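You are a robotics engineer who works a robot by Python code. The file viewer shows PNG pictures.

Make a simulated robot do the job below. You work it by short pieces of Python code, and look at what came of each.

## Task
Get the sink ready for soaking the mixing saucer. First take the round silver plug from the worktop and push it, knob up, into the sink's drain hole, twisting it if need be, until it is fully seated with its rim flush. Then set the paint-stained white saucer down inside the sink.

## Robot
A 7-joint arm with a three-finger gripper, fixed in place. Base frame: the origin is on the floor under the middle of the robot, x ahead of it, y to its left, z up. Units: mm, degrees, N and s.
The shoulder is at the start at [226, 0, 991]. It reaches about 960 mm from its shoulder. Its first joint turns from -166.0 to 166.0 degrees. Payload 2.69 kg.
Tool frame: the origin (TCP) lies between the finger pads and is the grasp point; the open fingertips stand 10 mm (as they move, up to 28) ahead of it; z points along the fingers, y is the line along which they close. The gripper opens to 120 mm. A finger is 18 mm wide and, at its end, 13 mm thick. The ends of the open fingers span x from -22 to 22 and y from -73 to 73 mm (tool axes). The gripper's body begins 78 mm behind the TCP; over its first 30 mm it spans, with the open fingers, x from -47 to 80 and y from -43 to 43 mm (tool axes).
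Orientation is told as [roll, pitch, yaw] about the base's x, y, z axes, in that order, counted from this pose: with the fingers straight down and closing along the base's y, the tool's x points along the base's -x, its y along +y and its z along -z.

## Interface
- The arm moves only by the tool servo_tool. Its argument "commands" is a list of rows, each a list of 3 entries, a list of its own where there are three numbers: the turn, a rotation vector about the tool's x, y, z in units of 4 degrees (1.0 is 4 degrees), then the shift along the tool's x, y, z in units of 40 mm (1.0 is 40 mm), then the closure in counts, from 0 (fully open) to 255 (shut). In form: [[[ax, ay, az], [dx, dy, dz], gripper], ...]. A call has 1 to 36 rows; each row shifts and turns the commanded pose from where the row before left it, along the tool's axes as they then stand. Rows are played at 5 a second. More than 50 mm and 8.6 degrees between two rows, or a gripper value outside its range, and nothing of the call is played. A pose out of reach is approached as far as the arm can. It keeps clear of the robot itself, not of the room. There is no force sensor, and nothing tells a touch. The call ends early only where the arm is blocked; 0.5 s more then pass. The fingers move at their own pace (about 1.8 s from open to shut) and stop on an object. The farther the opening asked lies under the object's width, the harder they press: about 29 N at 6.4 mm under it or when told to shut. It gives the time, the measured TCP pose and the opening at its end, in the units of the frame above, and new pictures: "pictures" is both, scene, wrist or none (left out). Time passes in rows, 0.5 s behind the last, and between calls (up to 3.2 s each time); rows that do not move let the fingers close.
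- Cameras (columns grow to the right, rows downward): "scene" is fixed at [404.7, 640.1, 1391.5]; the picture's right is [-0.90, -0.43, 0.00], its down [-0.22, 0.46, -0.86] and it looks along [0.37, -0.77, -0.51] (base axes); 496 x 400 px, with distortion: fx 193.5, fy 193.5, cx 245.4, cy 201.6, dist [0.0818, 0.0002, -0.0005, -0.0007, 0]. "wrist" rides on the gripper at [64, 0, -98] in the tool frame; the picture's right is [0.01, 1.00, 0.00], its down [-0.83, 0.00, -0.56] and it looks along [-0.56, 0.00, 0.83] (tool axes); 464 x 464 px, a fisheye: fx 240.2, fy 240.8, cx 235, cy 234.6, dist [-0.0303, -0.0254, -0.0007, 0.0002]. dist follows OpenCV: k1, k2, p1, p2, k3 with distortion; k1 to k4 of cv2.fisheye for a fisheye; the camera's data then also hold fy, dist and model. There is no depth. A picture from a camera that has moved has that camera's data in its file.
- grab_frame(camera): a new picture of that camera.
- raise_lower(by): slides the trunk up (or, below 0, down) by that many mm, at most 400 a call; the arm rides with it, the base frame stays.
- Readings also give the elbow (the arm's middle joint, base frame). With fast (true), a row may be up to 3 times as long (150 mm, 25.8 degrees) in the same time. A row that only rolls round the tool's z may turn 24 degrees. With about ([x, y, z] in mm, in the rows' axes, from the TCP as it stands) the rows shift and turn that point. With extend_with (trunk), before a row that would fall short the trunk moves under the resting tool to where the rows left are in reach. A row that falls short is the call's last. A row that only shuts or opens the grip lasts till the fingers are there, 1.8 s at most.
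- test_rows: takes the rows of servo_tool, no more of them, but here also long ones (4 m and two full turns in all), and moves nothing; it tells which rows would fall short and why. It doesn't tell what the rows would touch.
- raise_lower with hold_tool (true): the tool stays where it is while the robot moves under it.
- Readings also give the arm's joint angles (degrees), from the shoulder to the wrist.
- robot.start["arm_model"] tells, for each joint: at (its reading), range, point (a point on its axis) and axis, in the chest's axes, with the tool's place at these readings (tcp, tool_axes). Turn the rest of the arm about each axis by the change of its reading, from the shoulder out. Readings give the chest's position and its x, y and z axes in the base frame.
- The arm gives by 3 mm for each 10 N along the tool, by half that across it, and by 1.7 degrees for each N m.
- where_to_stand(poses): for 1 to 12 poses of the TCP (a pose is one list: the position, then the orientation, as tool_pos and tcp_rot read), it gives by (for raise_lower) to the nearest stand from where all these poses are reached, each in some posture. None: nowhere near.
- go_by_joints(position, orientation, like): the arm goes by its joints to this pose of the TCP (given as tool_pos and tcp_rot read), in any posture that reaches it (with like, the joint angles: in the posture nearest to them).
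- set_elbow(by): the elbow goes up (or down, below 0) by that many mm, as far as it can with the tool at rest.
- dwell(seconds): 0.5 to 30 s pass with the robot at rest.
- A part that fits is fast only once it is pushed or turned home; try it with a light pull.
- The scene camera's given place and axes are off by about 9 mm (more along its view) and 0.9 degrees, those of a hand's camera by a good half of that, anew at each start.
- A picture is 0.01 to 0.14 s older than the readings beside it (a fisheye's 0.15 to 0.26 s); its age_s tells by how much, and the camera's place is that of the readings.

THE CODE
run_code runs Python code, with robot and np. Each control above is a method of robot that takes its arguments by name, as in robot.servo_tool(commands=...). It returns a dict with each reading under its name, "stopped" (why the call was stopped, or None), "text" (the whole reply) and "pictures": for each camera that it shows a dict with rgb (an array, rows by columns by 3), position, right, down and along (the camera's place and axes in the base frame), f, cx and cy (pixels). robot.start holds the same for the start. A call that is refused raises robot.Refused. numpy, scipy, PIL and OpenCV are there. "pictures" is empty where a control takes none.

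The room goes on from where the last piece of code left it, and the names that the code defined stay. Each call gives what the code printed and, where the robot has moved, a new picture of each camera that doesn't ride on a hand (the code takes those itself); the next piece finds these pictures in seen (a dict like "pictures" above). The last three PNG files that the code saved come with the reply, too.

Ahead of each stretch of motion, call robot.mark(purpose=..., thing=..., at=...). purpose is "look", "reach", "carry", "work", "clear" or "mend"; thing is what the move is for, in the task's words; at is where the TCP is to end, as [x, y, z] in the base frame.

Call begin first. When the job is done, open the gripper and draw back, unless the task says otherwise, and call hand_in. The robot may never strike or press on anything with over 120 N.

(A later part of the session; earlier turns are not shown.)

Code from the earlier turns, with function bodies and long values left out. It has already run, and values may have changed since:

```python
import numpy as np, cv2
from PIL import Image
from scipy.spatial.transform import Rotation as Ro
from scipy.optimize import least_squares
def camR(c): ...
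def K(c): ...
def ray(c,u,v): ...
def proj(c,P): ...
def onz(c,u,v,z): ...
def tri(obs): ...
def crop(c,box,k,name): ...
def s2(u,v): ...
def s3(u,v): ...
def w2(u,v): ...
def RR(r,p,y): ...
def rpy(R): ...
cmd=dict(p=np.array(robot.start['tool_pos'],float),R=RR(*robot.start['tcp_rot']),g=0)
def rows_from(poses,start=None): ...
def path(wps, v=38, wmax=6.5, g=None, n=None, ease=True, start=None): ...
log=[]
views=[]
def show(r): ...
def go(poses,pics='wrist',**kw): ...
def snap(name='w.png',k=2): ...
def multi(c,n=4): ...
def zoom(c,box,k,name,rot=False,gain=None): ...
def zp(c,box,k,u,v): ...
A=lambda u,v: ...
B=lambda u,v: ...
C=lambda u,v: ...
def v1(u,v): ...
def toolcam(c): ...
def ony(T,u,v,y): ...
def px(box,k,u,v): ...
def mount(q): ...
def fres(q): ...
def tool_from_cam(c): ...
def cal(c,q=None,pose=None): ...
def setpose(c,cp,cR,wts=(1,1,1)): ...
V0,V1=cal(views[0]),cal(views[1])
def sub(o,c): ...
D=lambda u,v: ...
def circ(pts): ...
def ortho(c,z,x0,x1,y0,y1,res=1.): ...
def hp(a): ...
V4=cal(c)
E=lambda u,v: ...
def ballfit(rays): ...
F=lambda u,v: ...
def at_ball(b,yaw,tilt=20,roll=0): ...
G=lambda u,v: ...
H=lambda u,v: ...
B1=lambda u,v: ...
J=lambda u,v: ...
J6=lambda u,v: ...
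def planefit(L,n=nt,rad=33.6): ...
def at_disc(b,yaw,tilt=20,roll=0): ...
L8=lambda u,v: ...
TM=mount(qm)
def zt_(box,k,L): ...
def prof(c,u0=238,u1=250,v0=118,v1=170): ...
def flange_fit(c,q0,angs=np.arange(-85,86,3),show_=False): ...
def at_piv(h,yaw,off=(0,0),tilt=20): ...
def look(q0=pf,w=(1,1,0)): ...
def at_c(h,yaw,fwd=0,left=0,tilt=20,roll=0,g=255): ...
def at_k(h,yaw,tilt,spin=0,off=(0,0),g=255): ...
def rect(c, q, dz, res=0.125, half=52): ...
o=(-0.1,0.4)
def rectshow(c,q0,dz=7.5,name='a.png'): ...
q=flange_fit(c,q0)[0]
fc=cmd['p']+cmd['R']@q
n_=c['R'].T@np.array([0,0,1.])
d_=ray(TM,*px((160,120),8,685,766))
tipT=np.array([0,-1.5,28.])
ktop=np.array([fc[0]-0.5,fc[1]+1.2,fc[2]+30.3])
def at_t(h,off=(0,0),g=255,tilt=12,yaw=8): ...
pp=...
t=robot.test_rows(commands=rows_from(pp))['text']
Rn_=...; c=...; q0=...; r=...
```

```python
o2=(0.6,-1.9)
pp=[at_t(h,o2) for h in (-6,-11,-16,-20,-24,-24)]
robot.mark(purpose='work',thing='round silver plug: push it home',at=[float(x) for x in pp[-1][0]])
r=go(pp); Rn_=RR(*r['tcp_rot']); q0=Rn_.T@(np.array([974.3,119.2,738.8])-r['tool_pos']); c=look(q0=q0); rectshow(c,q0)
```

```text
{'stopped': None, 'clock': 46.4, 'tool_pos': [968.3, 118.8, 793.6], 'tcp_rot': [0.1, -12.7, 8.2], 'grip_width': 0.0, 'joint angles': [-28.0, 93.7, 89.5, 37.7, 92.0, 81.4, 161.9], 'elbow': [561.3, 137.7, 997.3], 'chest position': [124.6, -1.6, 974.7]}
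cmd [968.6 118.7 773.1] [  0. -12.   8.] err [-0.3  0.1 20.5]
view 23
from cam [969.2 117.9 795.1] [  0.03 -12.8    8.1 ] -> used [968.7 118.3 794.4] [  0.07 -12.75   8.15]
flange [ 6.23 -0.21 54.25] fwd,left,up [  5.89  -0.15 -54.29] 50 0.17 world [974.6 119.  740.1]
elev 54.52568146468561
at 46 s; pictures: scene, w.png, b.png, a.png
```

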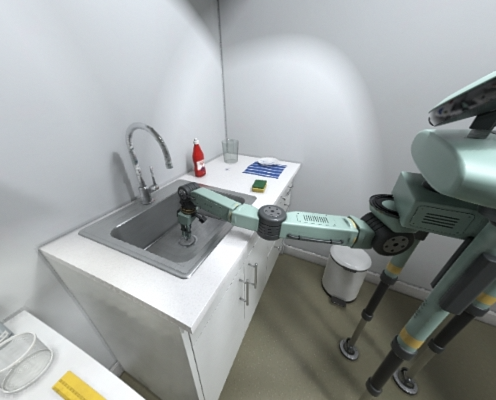

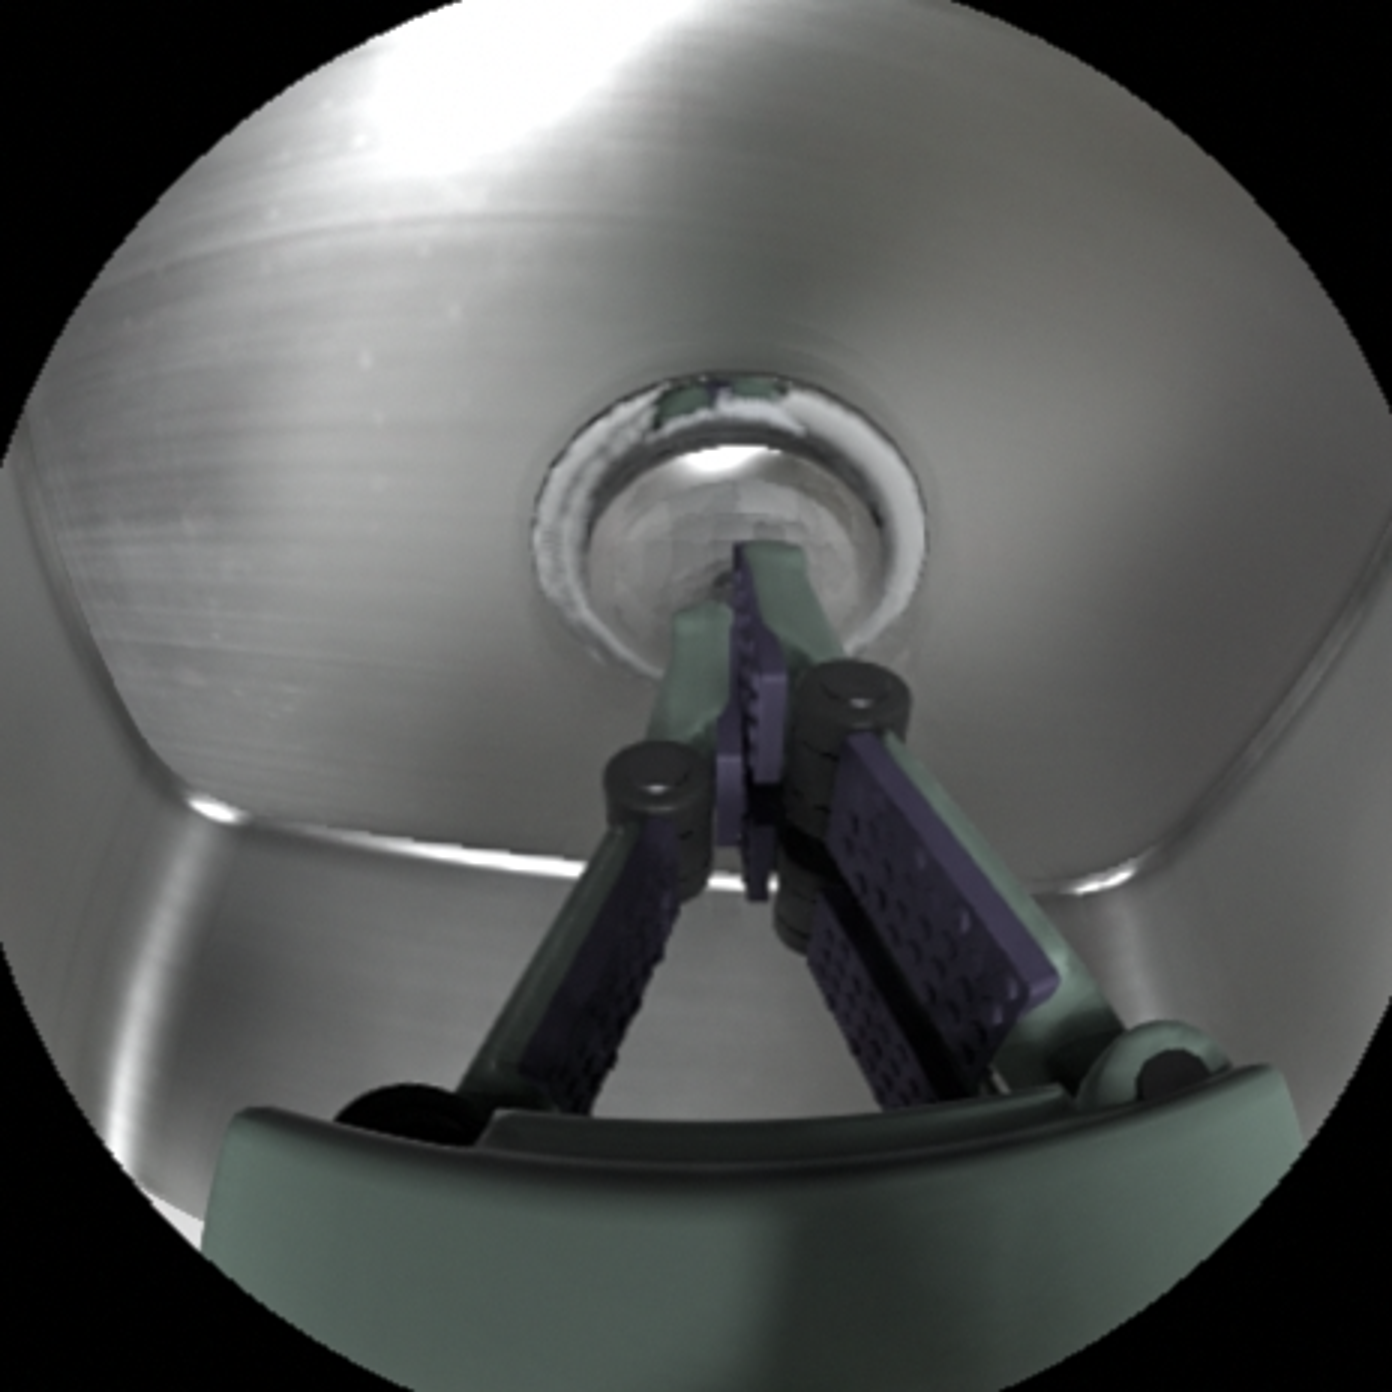

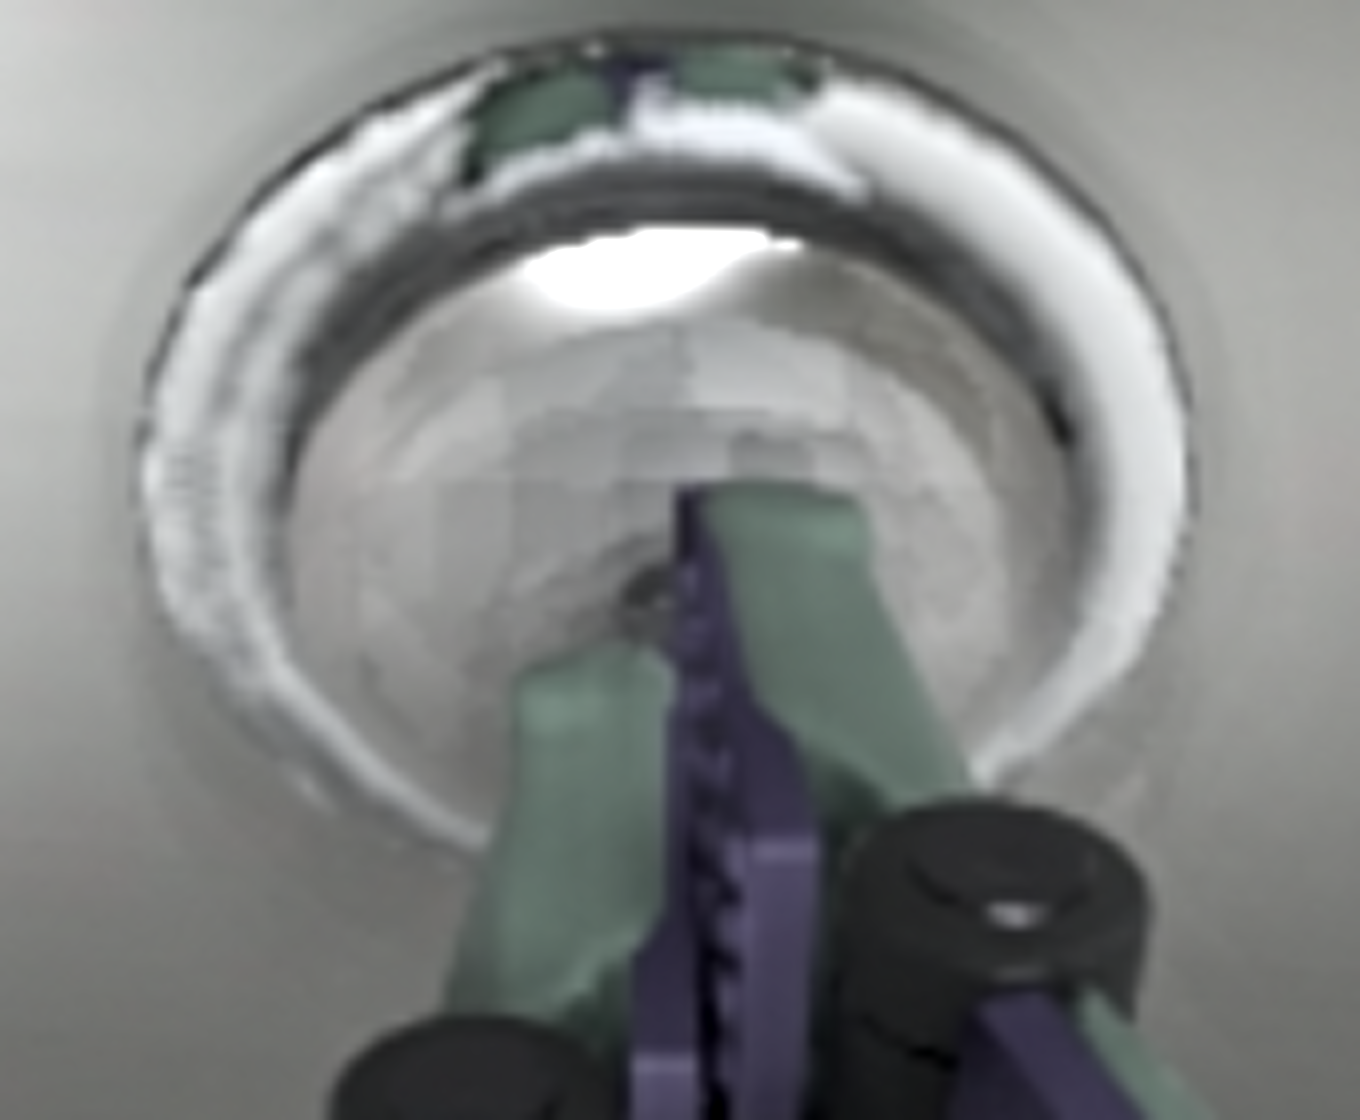

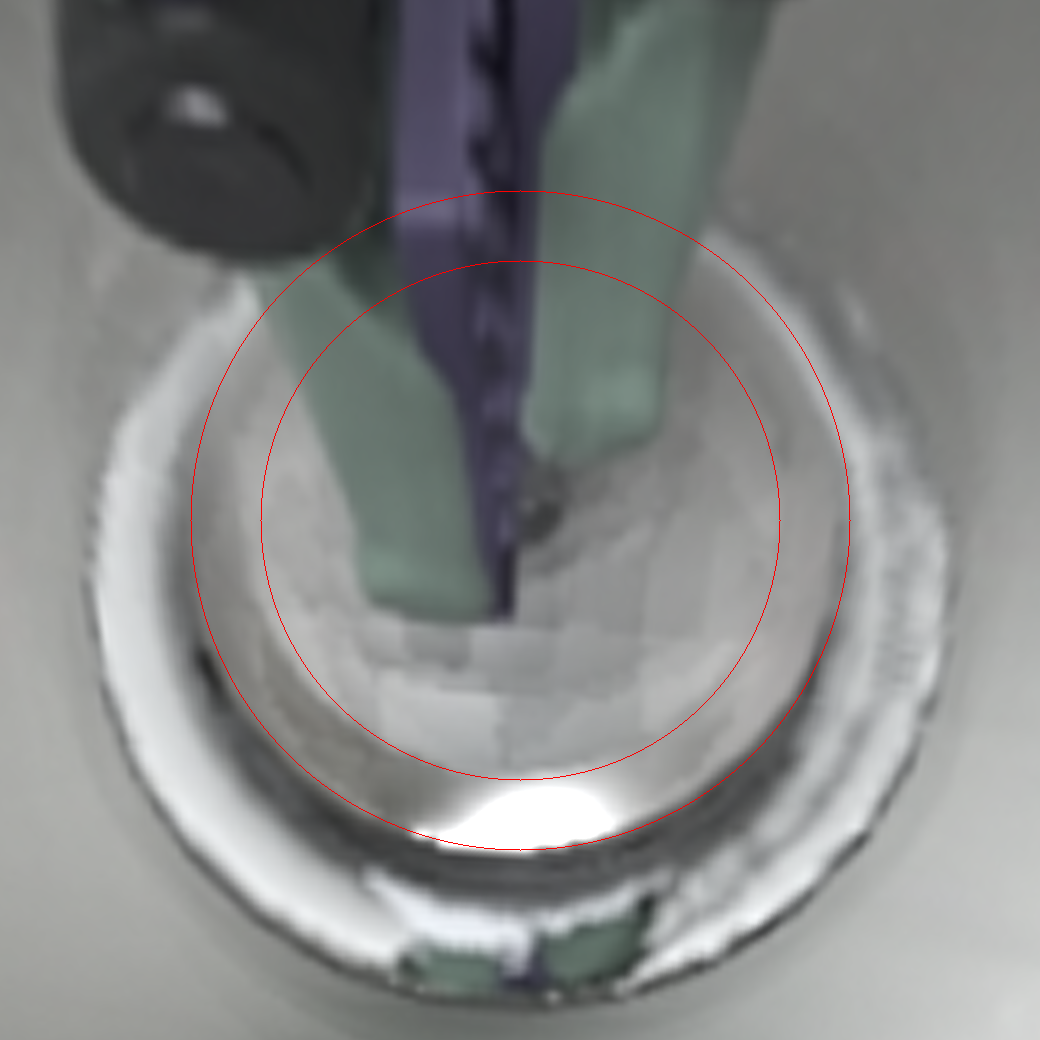

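```python
pp=[at_t(h,o2) for h in (-15,-6,1)]
last=(pp[-1][0],pp[-1][1])
p2=path([at_t(25,(-12,-12),tilt=15,yaw=5)[:2],(np.array([905,10,895.]),RR(0,-22,-2)@Ro.from_euler('z',-22,degrees=True).as_matrix())],v=34,start=last)
pp+=[(p,R,255-min(1,(i+1)/5)*100) for i,(p,R,g) in enumerate(p2)]
for p,R,g in pp: print(p.round(0),(p-235.4*R[:,2]).round(0),g)
t=robot.test_rows(commands=rows_from(pp))['text']; print(t)
if 'every row' in t:
    robot.mark(purpose='clear',thing='round silver plug',at=[float(x) for x in pp[-1][0]])
    r=go(pp); c=snap(k=3); setpose(c,cmd['p'],cmd['R']); c['avg']=multi('wrist',8); V24=cal(c)
    u,v=proj(V24,[974.5,119.3,742])[0].astype(int); print(u,v); zoom(c,(max(u-55,0),max(v-50,0),u+55,v+50),11,'b.png',gain=(10,200))
```

```text
[969. 119. 782.] [ 920.  112. 1012.] 255
[969. 119. 791.] [ 920.  112. 1021.] 255
[969. 119. 798.] [ 920.  112. 1028.] 255
[963. 116. 807.] [ 910.  109. 1037.] 235.0
[952. 107. 825.] [ 891.  102. 1052.] 215.0
[939.  90. 846.] [ 871.   88. 1071.] 195.0
[927.  69. 865.] [ 853.   69. 1088.] 175.0
[916.  44. 881.] [ 835.   45. 1102.] 155
[908.  21. 891.] [ 822.   24. 1110.] 155
[905.  10. 895.] [ 817.   13. 1113.] 155
every row is in reach
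{'stopped': None, 'clock': 48.9, 'tool_pos': [904.9, 9.5, 894.0], 'tcp_rot': [-8.6, -20.3, 21.9], 'grip_width': 47.7, 'joint angles': [-40.8, 102.3, 84.3, 77.1, 92.0, 80.3, 121.8], 'elbow': [514.3, 201.9, 1053.5], 'chest position': [125.2, -0.4, 974.1]}
cmd [905.  10. 895.] [ -8.6 -20.3  21.5] err [-0.1 -0.5 -1. ]
view 24
from cam [904.8   8.5 894.2] [ -8.81 -20.27  21.86] -> used [904.9   9.3 894.4] [ -8.67 -20.3   21.77]
320 193
at 49 s; pictures: scene, w.png, b.png
```

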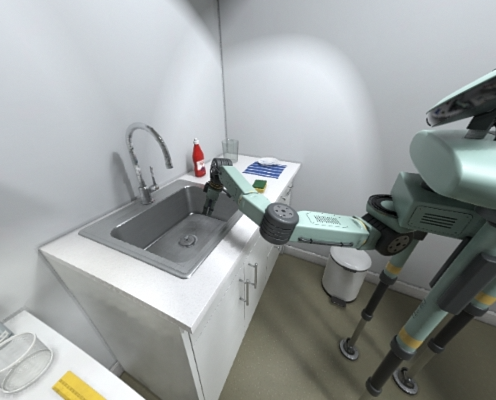

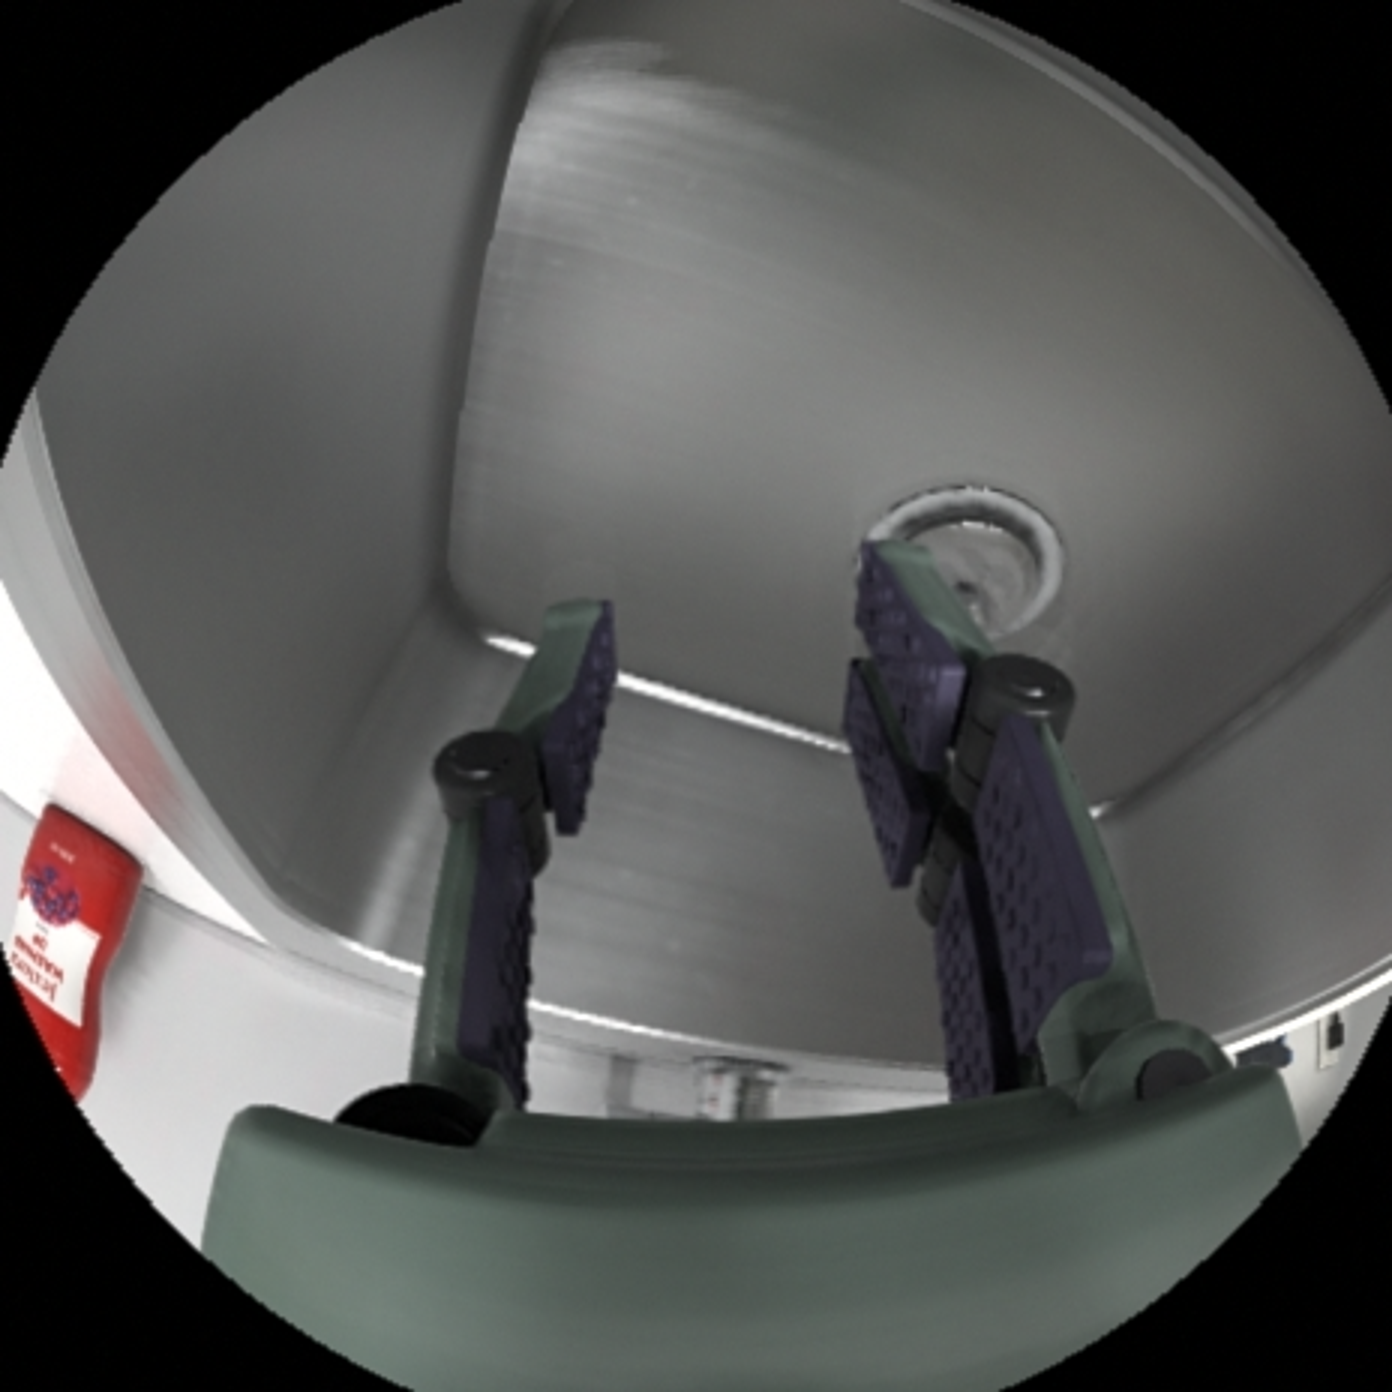

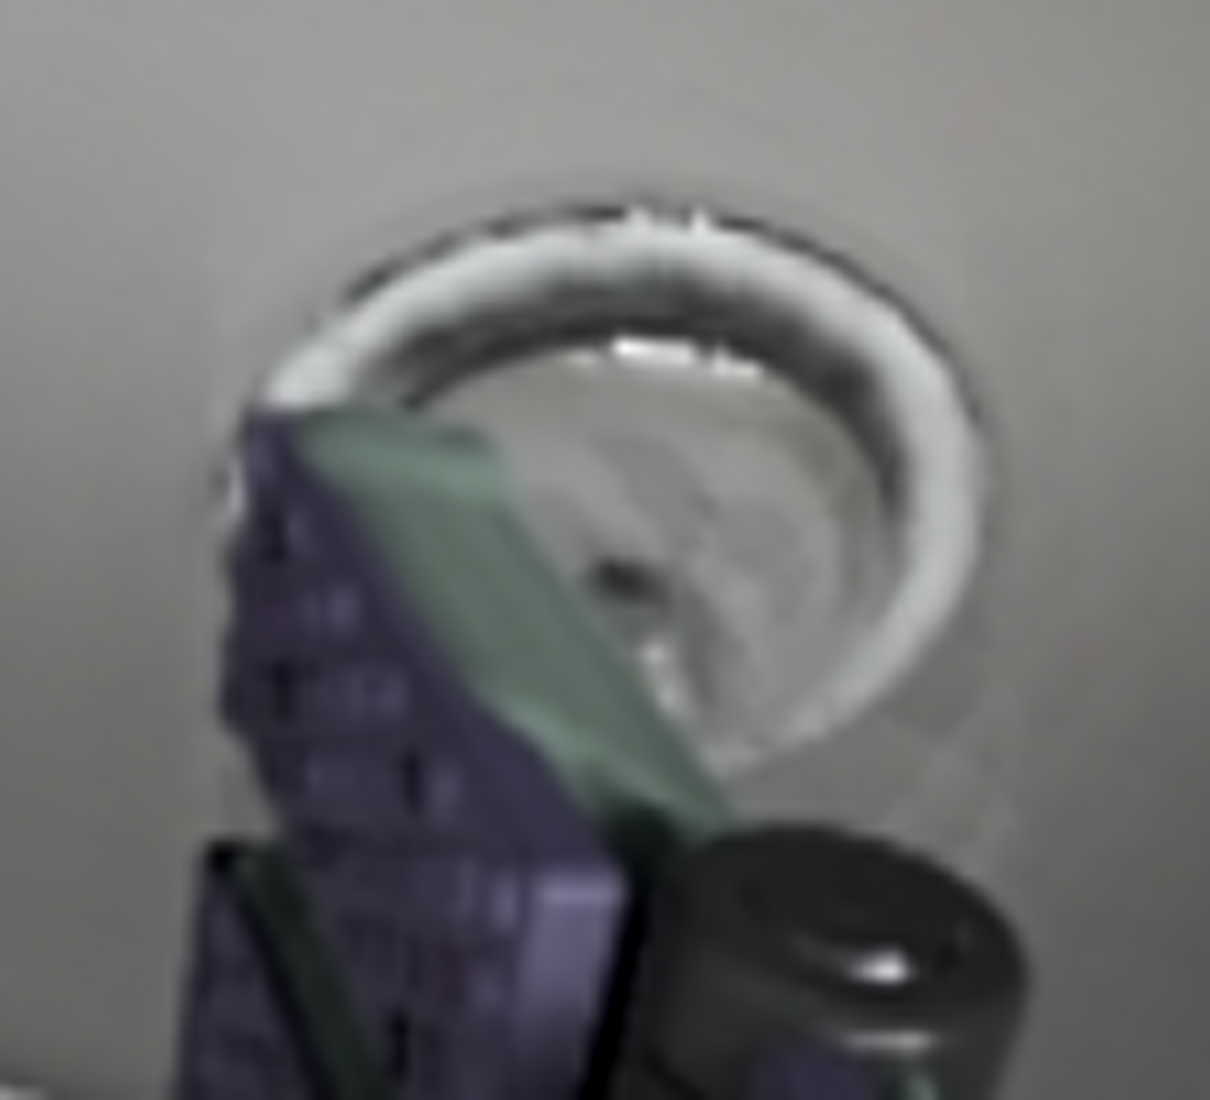

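```python
S6=dict(robot.grab_frame(camera='scene')['pictures']['scene']); S6['avg']=multi('scene',10)
zoom(S6,(238,148,298,184),20,'a.png',gain=(60,255))
zoom(views[0],(118,315,194,365),16,'b.png',gain=(40,255))
zoom(views[1],(0,160,50,235),14,'c.png',gain=(40,255))
def v3(V,u,v): return (V,(u+.5)/3-.5,(v+.5)/3-.5)
for p in [(540,60),(495,240),(462,420),(452,560),(490,635),(620,680),(840,745),(1100,812),(1250,700),(1380,590)]: print(p,onz(*v3(V24,*p),741).round(0))
for p in [(35,400),(90,600),(200,800),(280,890),(400,965),(600,1020),(900,1065),(960,10),(1150,115),(1290,255)]: print('top',p,onz(*v3(V24,*p),913).round(0))
```

```text
(540, 60) [835. -96. 741.]
(495, 240) [905. -94. 741.]
(462, 420) [985. -94. 741.]
(452, 560) [1068.  -92.  741.]
(490, 635) [1116.  -67.  741.]
(620, 680) [1119.    5.  741.]
(840, 745) [1114.  133.  741.]
(1100, 812) [1097.  327.  741.]
(1250, 700) [956. 320. 741.]
(1380, 590) [845. 325. 741.]
top (35, 400) [ 858. -107.  913.]
top (90, 600) [ 904. -110.  913.]
top (200, 800) [ 990. -111.  913.]
top (280, 890) [1064. -102.  913.]
top (400, 965) [1133.  -59.  913.]
top (600, 1020) [1127.   33.  913.]
top (900, 1065) [1117.  181.  913.]
top (960, 10) [801. -14. 913.]
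top (1150, 115) [800.   1. 913.]
top (1290, 255) [800.  16. 913.]
at 49 s; pictures: a.png, b.png, c.png
```

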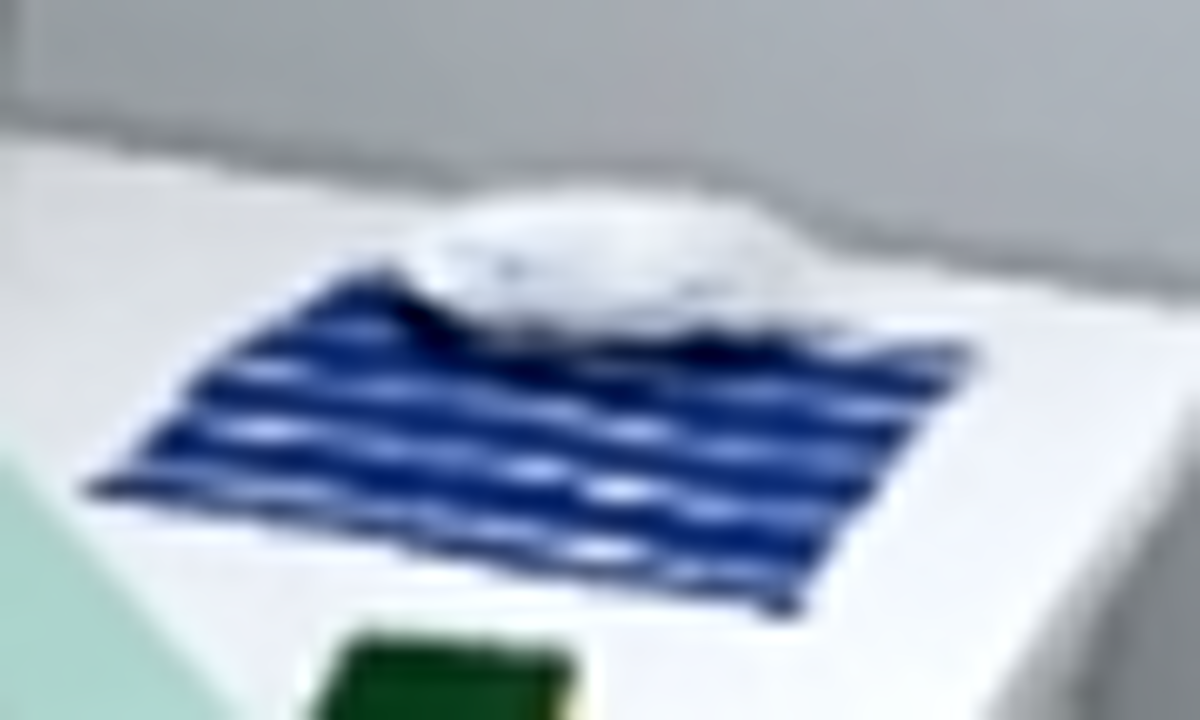

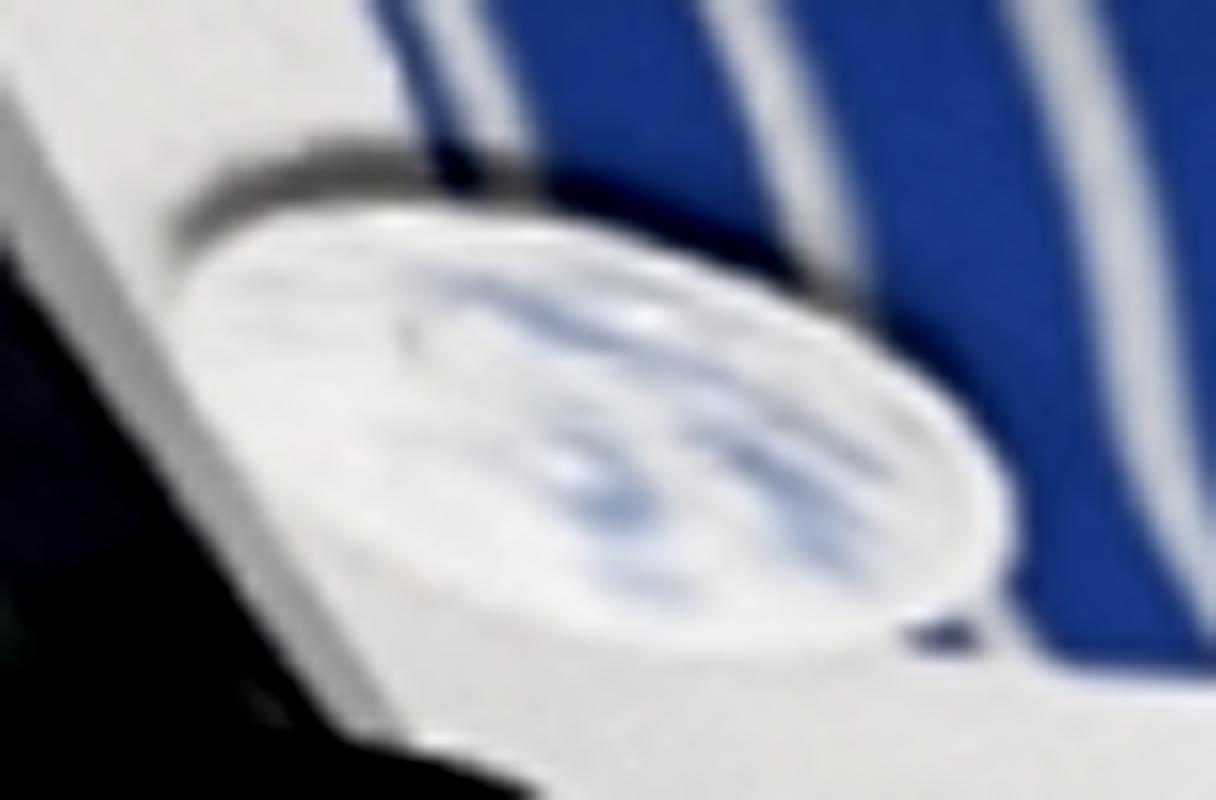

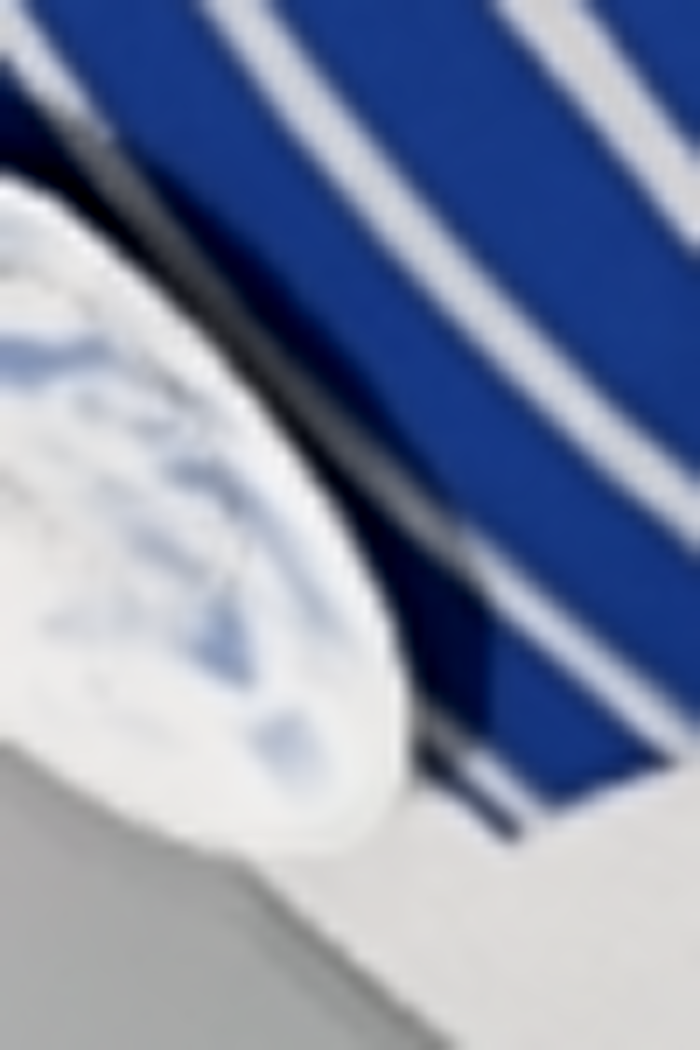

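```python
sa0=[zp(V0,(118,315),16,*a) for a in [(172,300),(215,240),(330,203),(500,205),(680,250),(850,325),(970,420),(1018,520),(990,585),(900,630),(760,660),(600,648),(440,590),(300,510)]]
sa1=[zp(V1,(0,160),14,*a) for a in [(5,175),(120,250),(240,375),(340,510),(405,650),(412,760),(375,835),(300,860),(180,848),(80,795),(5,740)]]
saS=[zp(S6,(238,148),20,*a) for a in [(400,265),(470,205),(600,182),(740,200),(815,255),(830,290)]]
al_=sa0+sa1
s=least_squares(lambda q:[np.hypot(*(onz(*o,q[2])[:2]-q[:2]))-q[3] for o in al_],[830,-615,930,70]); print(s.x.round(1),s.fun.round(1))
for z in (920,925,930,935): print(z,[circ(np.array([onz(*o,z) for o in l])) for l in (sa0,sa1,saS)])
print('wall',onz(*zp(V0,(118,315),16,200,420),910).round(0),onz(*zp(V0,(118,315),16,410,740),910).round(0),onz(*zp(V1,(0,160),14,350,955),910).round(0))
print('cloth',[onz(*sub(w2(*a),V0),911).round(0) for a in [(475,618),(477,713),(274,613)]],onz(*zp(V1,(0,160),14,515,845),911).round(0))
print('sponge',[onz(*sub(v1(*a),V1),940).round(0) for a in [(243,128),(465,12),(183,68)]])
print('glass',onz(*v3(V4,185,775),910).round(0))
```

```text
[ 839.1 -627.5  930.2   77.7] [-2.8 -2.3 -1.5  0.5  0.6  0.7 -0.6 -1.9 -3.1 -4.8  0.6  5.   1.9  0.
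  1.5  3.6  2.7  1.9 -0.1 -2.6 -2.3 -1.7  2.4  1.4  0.7]
920 [(array([ 858.1, -635.3,   79.7]), np.float64(2.35)), (array([ 839.6, -653.1,   84.5]), np.float64(1.42)), (array([ 853.7, -683.7,   79.5]), np.float64(4.05))]
925 [(array([ 849. , -631.8,   78.5]), np.float64(2.31)), (array([ 837.7, -640.7,   82.2]), np.float64(1.38)), (array([ 848.9, -669.7,   78.7]), np.float64(4.0))]
930 [(array([ 839.9, -628.3,   77.3]), np.float64(2.28)), (array([ 835.8, -628.4,   80. ]), np.float64(1.34)), (array([ 844.1, -655.7,   77.8]), np.float64(3.96))]
935 [(array([ 830.9, -624.8,   76. ]), np.float64(2.24)), (array([ 833.9, -616. ,   77.8]), np.float64(1.3)), (array([ 839.4, -641.6,   77. ]), np.float64(3.92))]
wall [ 885. -724.  910.] [1025. -724.  910.] [ 952. -719.  910.]
cloth [array([ 694., -404.,  911.]), array([ 931., -398.,  911.]), array([ 703., -641.,  911.])] [ 943. -634.  911.]
sponge [array([ 787., -277.,  940.]), array([ 771., -190.,  940.]), array([ 744., -288.,  940.])]
glass [1106. -567.  910.]
at 49 s; pictures: none, as the robot has not moved
```

```python
print(log[-1]['trunk travel left (down, up)'])
def SR(az,tilt,spin=-90): return RR(0,-tilt,az)@Ro.from_euler('z',spin,degrees=True).as_matrix()
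robot.mark(purpose='clear',thing='the sink',at=[905,10,950])
z0=log[-1]['chest position'][2]
r=robot.raise_lower(by=55); show(r); log.append(r); print(r['trunk travel left (down, up)'])
cmd['p']=cmd['p']+[0,0,55]; print(cmd['p'])
wps=[((880,-70,1005),SR(-8,26,-38)),((800,-280,1045),SR(-26,37,-70)),((722,-478,1030),SR(-40,45,-90))]
pp=path(wps,v=42,wmax=7,g=155)
print(len(pp),max(np.linalg.norm(x[0])*4 for x in rows_from(pp)))
t=robot.test_rows(commands=rows_from(pp))['text']; print(t)
if 'every row' in t and abs(r['tool_pos'][2]-cmd['p'][2])<5:
    robot.mark(purpose='reach',thing='paint-stained white saucer',at=[float(x) for x in pp[-1][0]])
    r=go(pp); c=snap(k=3); setpose(c,cmd['p'],cmd['R']); c['avg']=multi('wrist',8); V25=cal(c)
```

```text
[-551.0, 62.0]
{'stopped': None, 'clock': 50.1, 'tool_pos': [905.0, 11.2, 946.8], 'tcp_rot': [-8.7, -20.2, 21.8], 'grip_width': 47.7, 'joint angles': [-40.7, 101.8, 83.8, 77.0, 92.5, 80.6, 121.9], 'elbow': [513.6, 203.1, 1103.7], 'chest position': [126.4, 1.5, 1028.5]}
[-606.0, 7.0]
[905.  10. 950.]
15 4.711619729712547
every row is in reach
{'stopped': None, 'clock': 53.6, 'tool_pos': [722.4, -477.7, 1029.0], 'tcp_rot': [-44.8, 0.0, 50.2], 'grip_width': 47.7, 'joint angles': [-3.4, 108.0, 82.5, 92.2, 107.8, 69.0, 33.8], 'elbow': [569.1, -16.6, 1146.6], 'chest position': [126.1, 1.5, 1028.7]}
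cmd [ 722. -478. 1030.] [-45.  -0.  50.] err [ 0.4  0.3 -1. ]
view 25
from cam [ 722.6 -478.7 1030. ] [-44.83  -0.07  50.21] -> used [ 722.3 -478.1 1029.7] [-4.488e+01 -2.000e-02  5.014e+01]
at 54 s; pictures: scene, w.png
```

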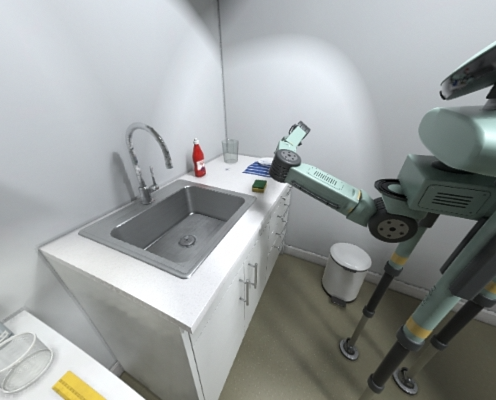

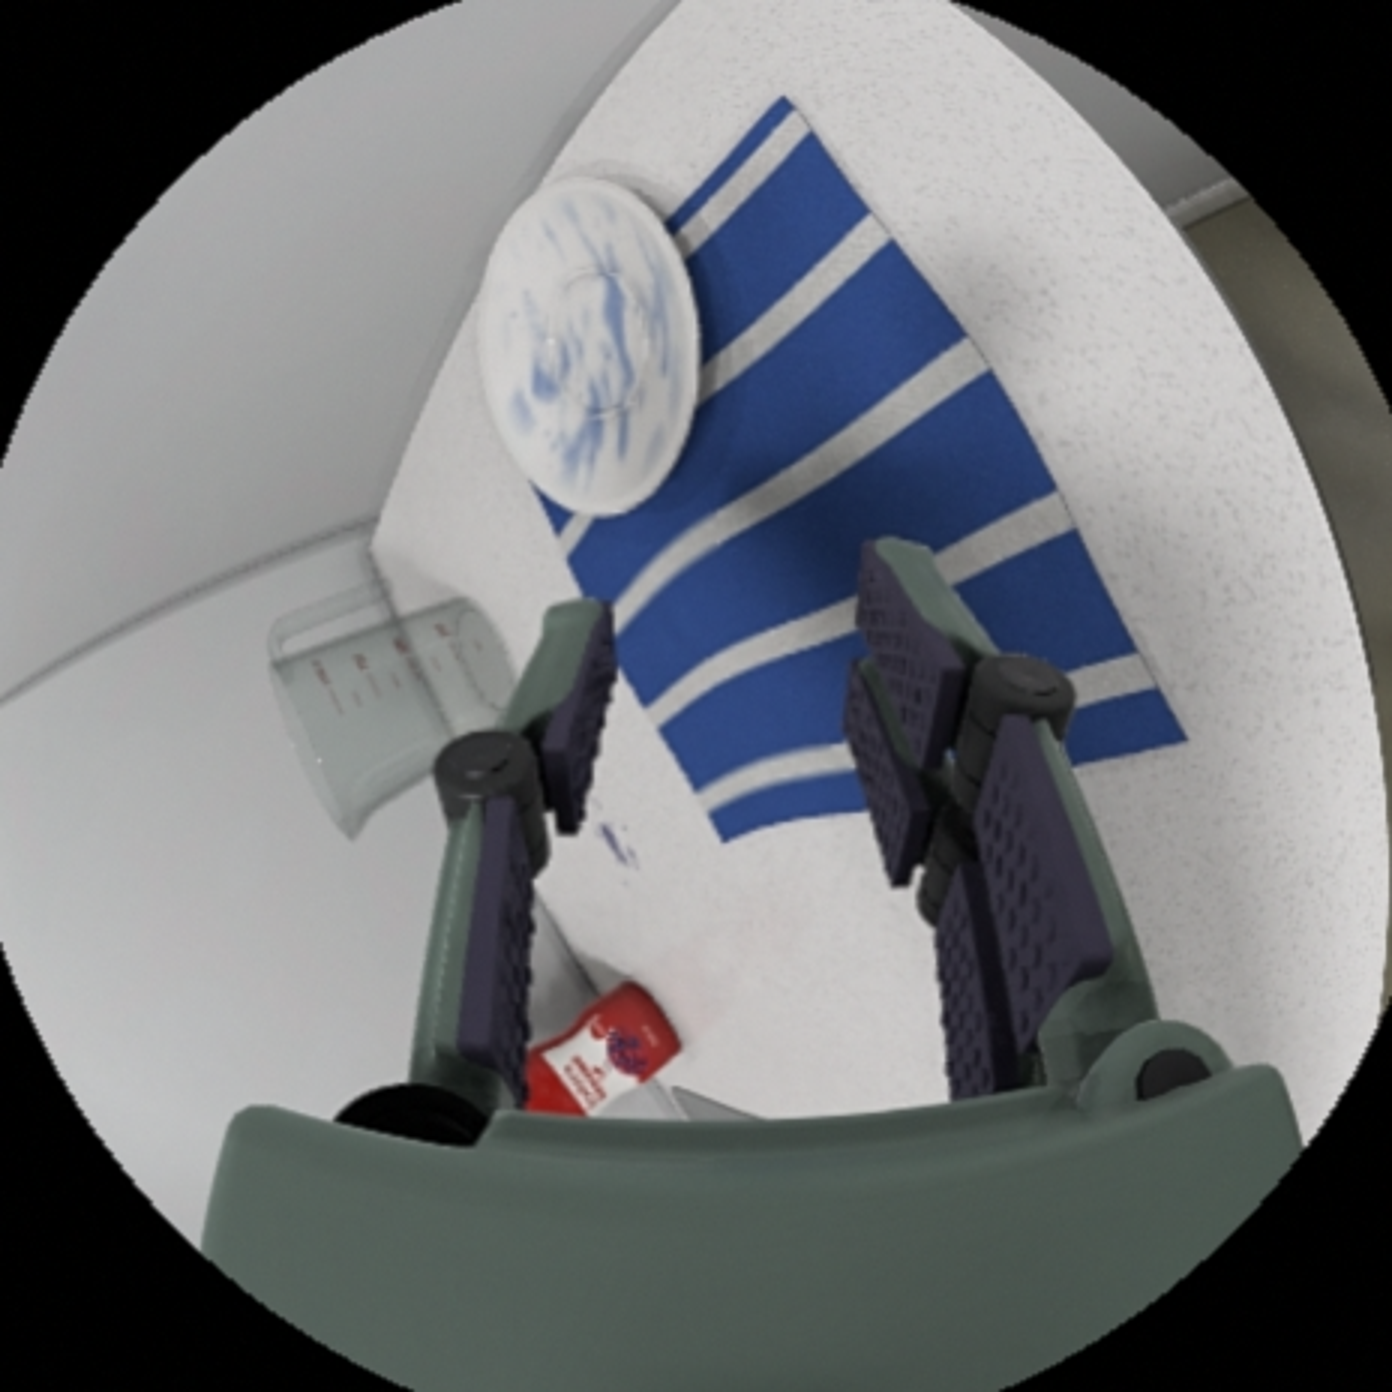

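```python
zoom(views[25],(145,48,255,182),9,'b.png',gain=(30,235))
print('cloth',[onz(*v3(V25,*a),911).round(0) for a in [(785,95),(1187,740),(722,842)]])
print('tri',tri([v3(V25,722,842),sub(v1(221,377),V1)]),tri([v3(V25,785,95),sub(w2(274,613),V0)]),tri([v3(V25,1187,740),sub(w2(475,618),V0)]))
print('edge',[onz(*v3(V25,*a),910).round(0) for a in [(1000,30),(1200,270),(1340,560),(1385,850)]])
```

```text
cloth [array([ 701., -645.,  911.]), array([ 692., -409.,  911.]), array([ 933., -403.,  911.])]
tri (array([ 936.2, -401.7,  908.3]), [0.4, 0.4]) (array([ 698.2, -639. ,  916.1]), [1.7, 1.7]) (array([ 693.3, -406.2,  909.8]), [2.7, 2.7])
edge [array([ 625., -614.,  910.]), array([ 629., -524.,  910.]), array([ 627., -444.,  910.]), array([ 628., -357.,  910.])]
at 54 s; pictures: b.png
```

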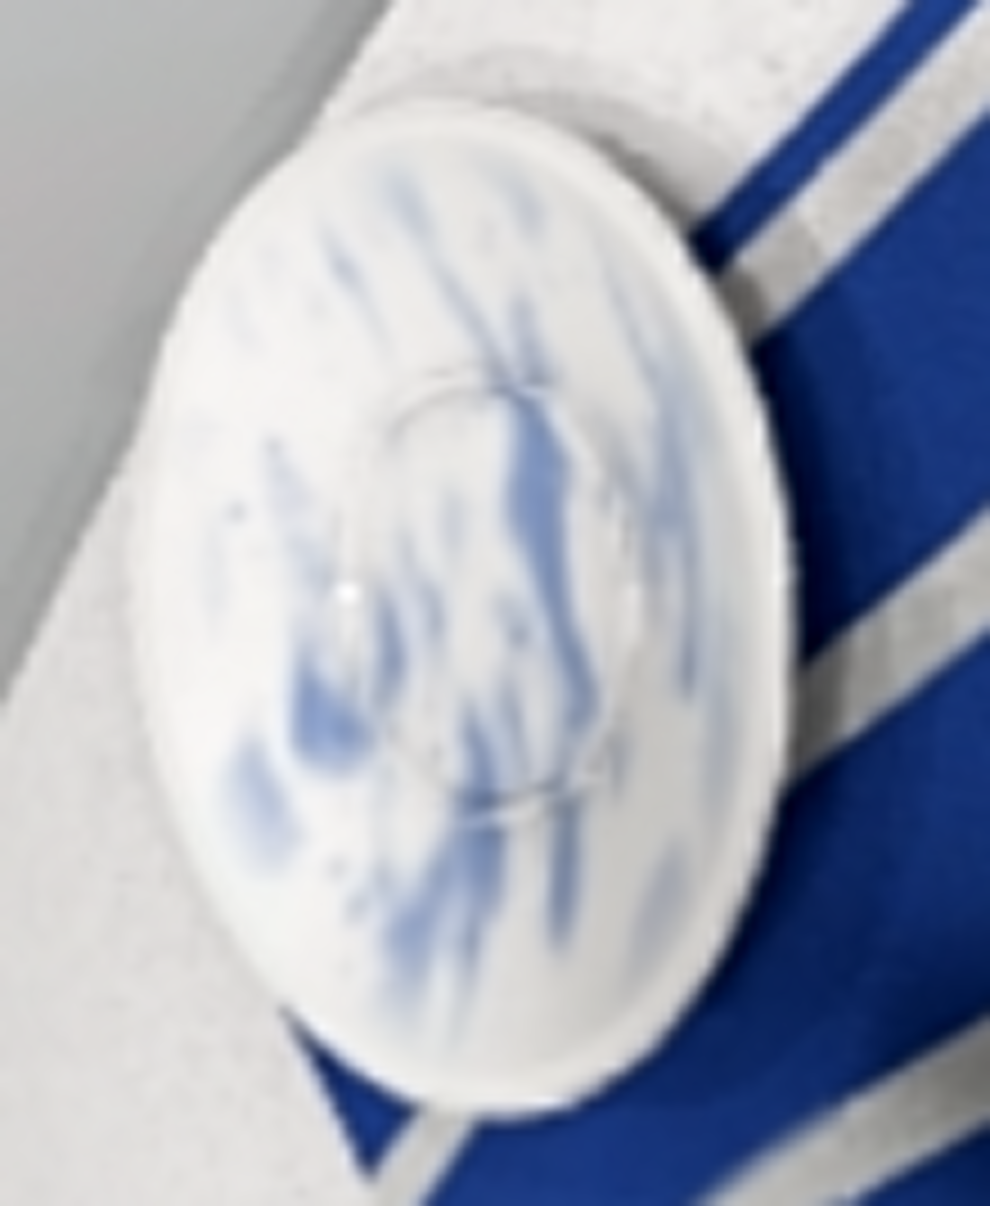

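```python
M=lambda u,v: zp(V25,(145,48),9,u,v)
sa2=[M(*a) for a in [(440,97),(560,125),(680,230),(755,370),(795,530),(797,700),(770,850),(705,990),(610,1090),(500,1122),(400,1102),(290,1015),(205,880),(145,700),(128,520),(160,350),(230,215),(320,132)]]
ring=[M(*a) for a in [(460,372),(540,390),(610,480),(640,600),(630,730),(580,800),(490,822),(410,770),(355,670),(345,540),(385,420)]]
for z in (920,925,930,935): print(z,[circ(np.array([onz(*o,z) for o in l])) for l in (sa0,sa1,sa2,ring)])
def circ3(al_,q0,wt=None):
    def f(q):
        n=np.array([q[4],q[5],1.]); n/=np.linalg.norm(n); out=[]
        for c_,u,v in al_:
            d_=ray(c_,u,v); t=((q[:3]-c_['position'])@n)/(d_@n); P=c_['position']+d_*t
            rad=P-q[:3]; r_=np.linalg.norm(rad); tan=np.cross(n,rad/r_); nn=np.cross(tan,d_); nn/=np.linalg.norm(nn)
            out.append((r_-q[3])*abs(nn@rad/r_)/t*240)
        return out
    s=least_squares(f,q0,loss='soft_l1'); return s.x.round(3),np.round(s.fun,1)
print(circ3(sa0+sa1+sa2,[838,-627,930,77,0,0]))
print('blue dot',tri([M(325,728),zp(V1,(0,160),14,225,650),zp(V0,(118,315),16,625,510)]))
print('blot',tri([M(255,800),zp(V1,(0,160),14,287,745),zp(V0,(118,315),16,645,585)]))
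```

```text
920 [(array([ 858.1, -635.3,   79.7]), np.float64(2.35)), (array([ 839.6, -653.1,   84.5]), np.float64(1.42)), (array([ 850.8, -639.7,   81.5]), np.float64(1.07)), (array([ 834.2, -627.9,   34. ]), np.float64(0.84))]
925 [(array([ 849. , -631.8,   78.5]), np.float64(2.31)), (array([ 837.7, -640.7,   82.2]), np.float64(1.38)), (array([ 844.8, -635.6,   79.3]), np.float64(1.04)), (array([ 828.6, -624.2,   33.1]), np.float64(0.81))]
930 [(array([ 839.9, -628.3,   77.3]), np.float64(2.28)), (array([ 835.8, -628.4,   80. ]), np.float64(1.34)), (array([ 838.7, -631.6,   77.1]), np.float64(1.01)), (array([ 822.9, -620.4,   32.2]), np.float64(0.79))]
935 [(array([ 830.9, -624.8,   76. ]), np.float64(2.24)), (array([ 833.9, -616. ,   77.8]), np.float64(1.3)), (array([ 832.6, -627.5,   74.9]), np.float64(0.98)), (array([ 817.3, -616.7,   31.2]), np.float64(0.77))]
(array([ 8.39861e+02, -6.31349e+02,  9.28805e+02,  7.62570e+01,
       -9.00000e-03,  2.60000e-02]), array([-1.6, -1. , -0.5, -0.1, -0.1,  0.2,  0.5,  1. ,  0.8,  0.2,  0.6,
        0.7, -0. , -0.6,  0.1,  0.5,  0.4,  0.5,  0.4, -0.3, -0.3, -0.5,
       -0. , -0.4, -0.5,  0.2,  0.3,  0.3,  0.2,  0.1, -0.3, -0.4, -0.8,
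       -0.4, -0.3,  0.3,  0.3, -0.1, -0. ,  0.3,  0.1,  0.1,  0.2]))
blue dot (array([ 879.8, -634.9,  919.8]), [2.4, 0.4, 2.1])
blot (array([ 897.5, -634.2,  925.2]), [2.4, 1.5, 1.8])
at 54 s; pictures: none, as the robot has not moved
```

```python
def onx(u,v,x):
    d_=ray(TM,u,v); return TM['position']+d_*(x-TM['position'][0])/d_[0]
# side view of the near finger, rectified on the plane x=21.5
def side(c,x,y0,y1,z0,z1,k=14):
    ys=np.arange(y0,y1,1/k); zs=np.arange(z1,z0,-1/k); Z,Y=np.meshgrid(zs,ys,indexing='ij')
    uv=proj(TM,np.c_[np.full(Y.size,x),Y.ravel(),Z.ravel()]).reshape(*Y.shape,2).astype(np.float32)
    a=np.clip(cv2.remap(c['avg'].astype(np.float32),uv[...,0],uv[...,1],cv2.INTER_CUBIC)*1.4,0,255).astype(np.uint8).copy()
    for y in range(int(y0),int(y1),5): cv2.line(a,(int((y-y0)*k),0),(int((y-y0)*k),a.shape[0]),(255,0,0),1)
    for z in range(int(z0),int(z1),5): cv2.line(a,(0,int((z1-z)*k)),(a.shape[1],int((z1-z)*k)),(255,0,0),1)
    return a
Image.fromarray(np.hstack([side(views[23],21.5,-5,35,-35,40),side(views[25],21.5,15,60,-35,40)])).save('a.png')
```

```text
at 54 s; pictures: a.png
```

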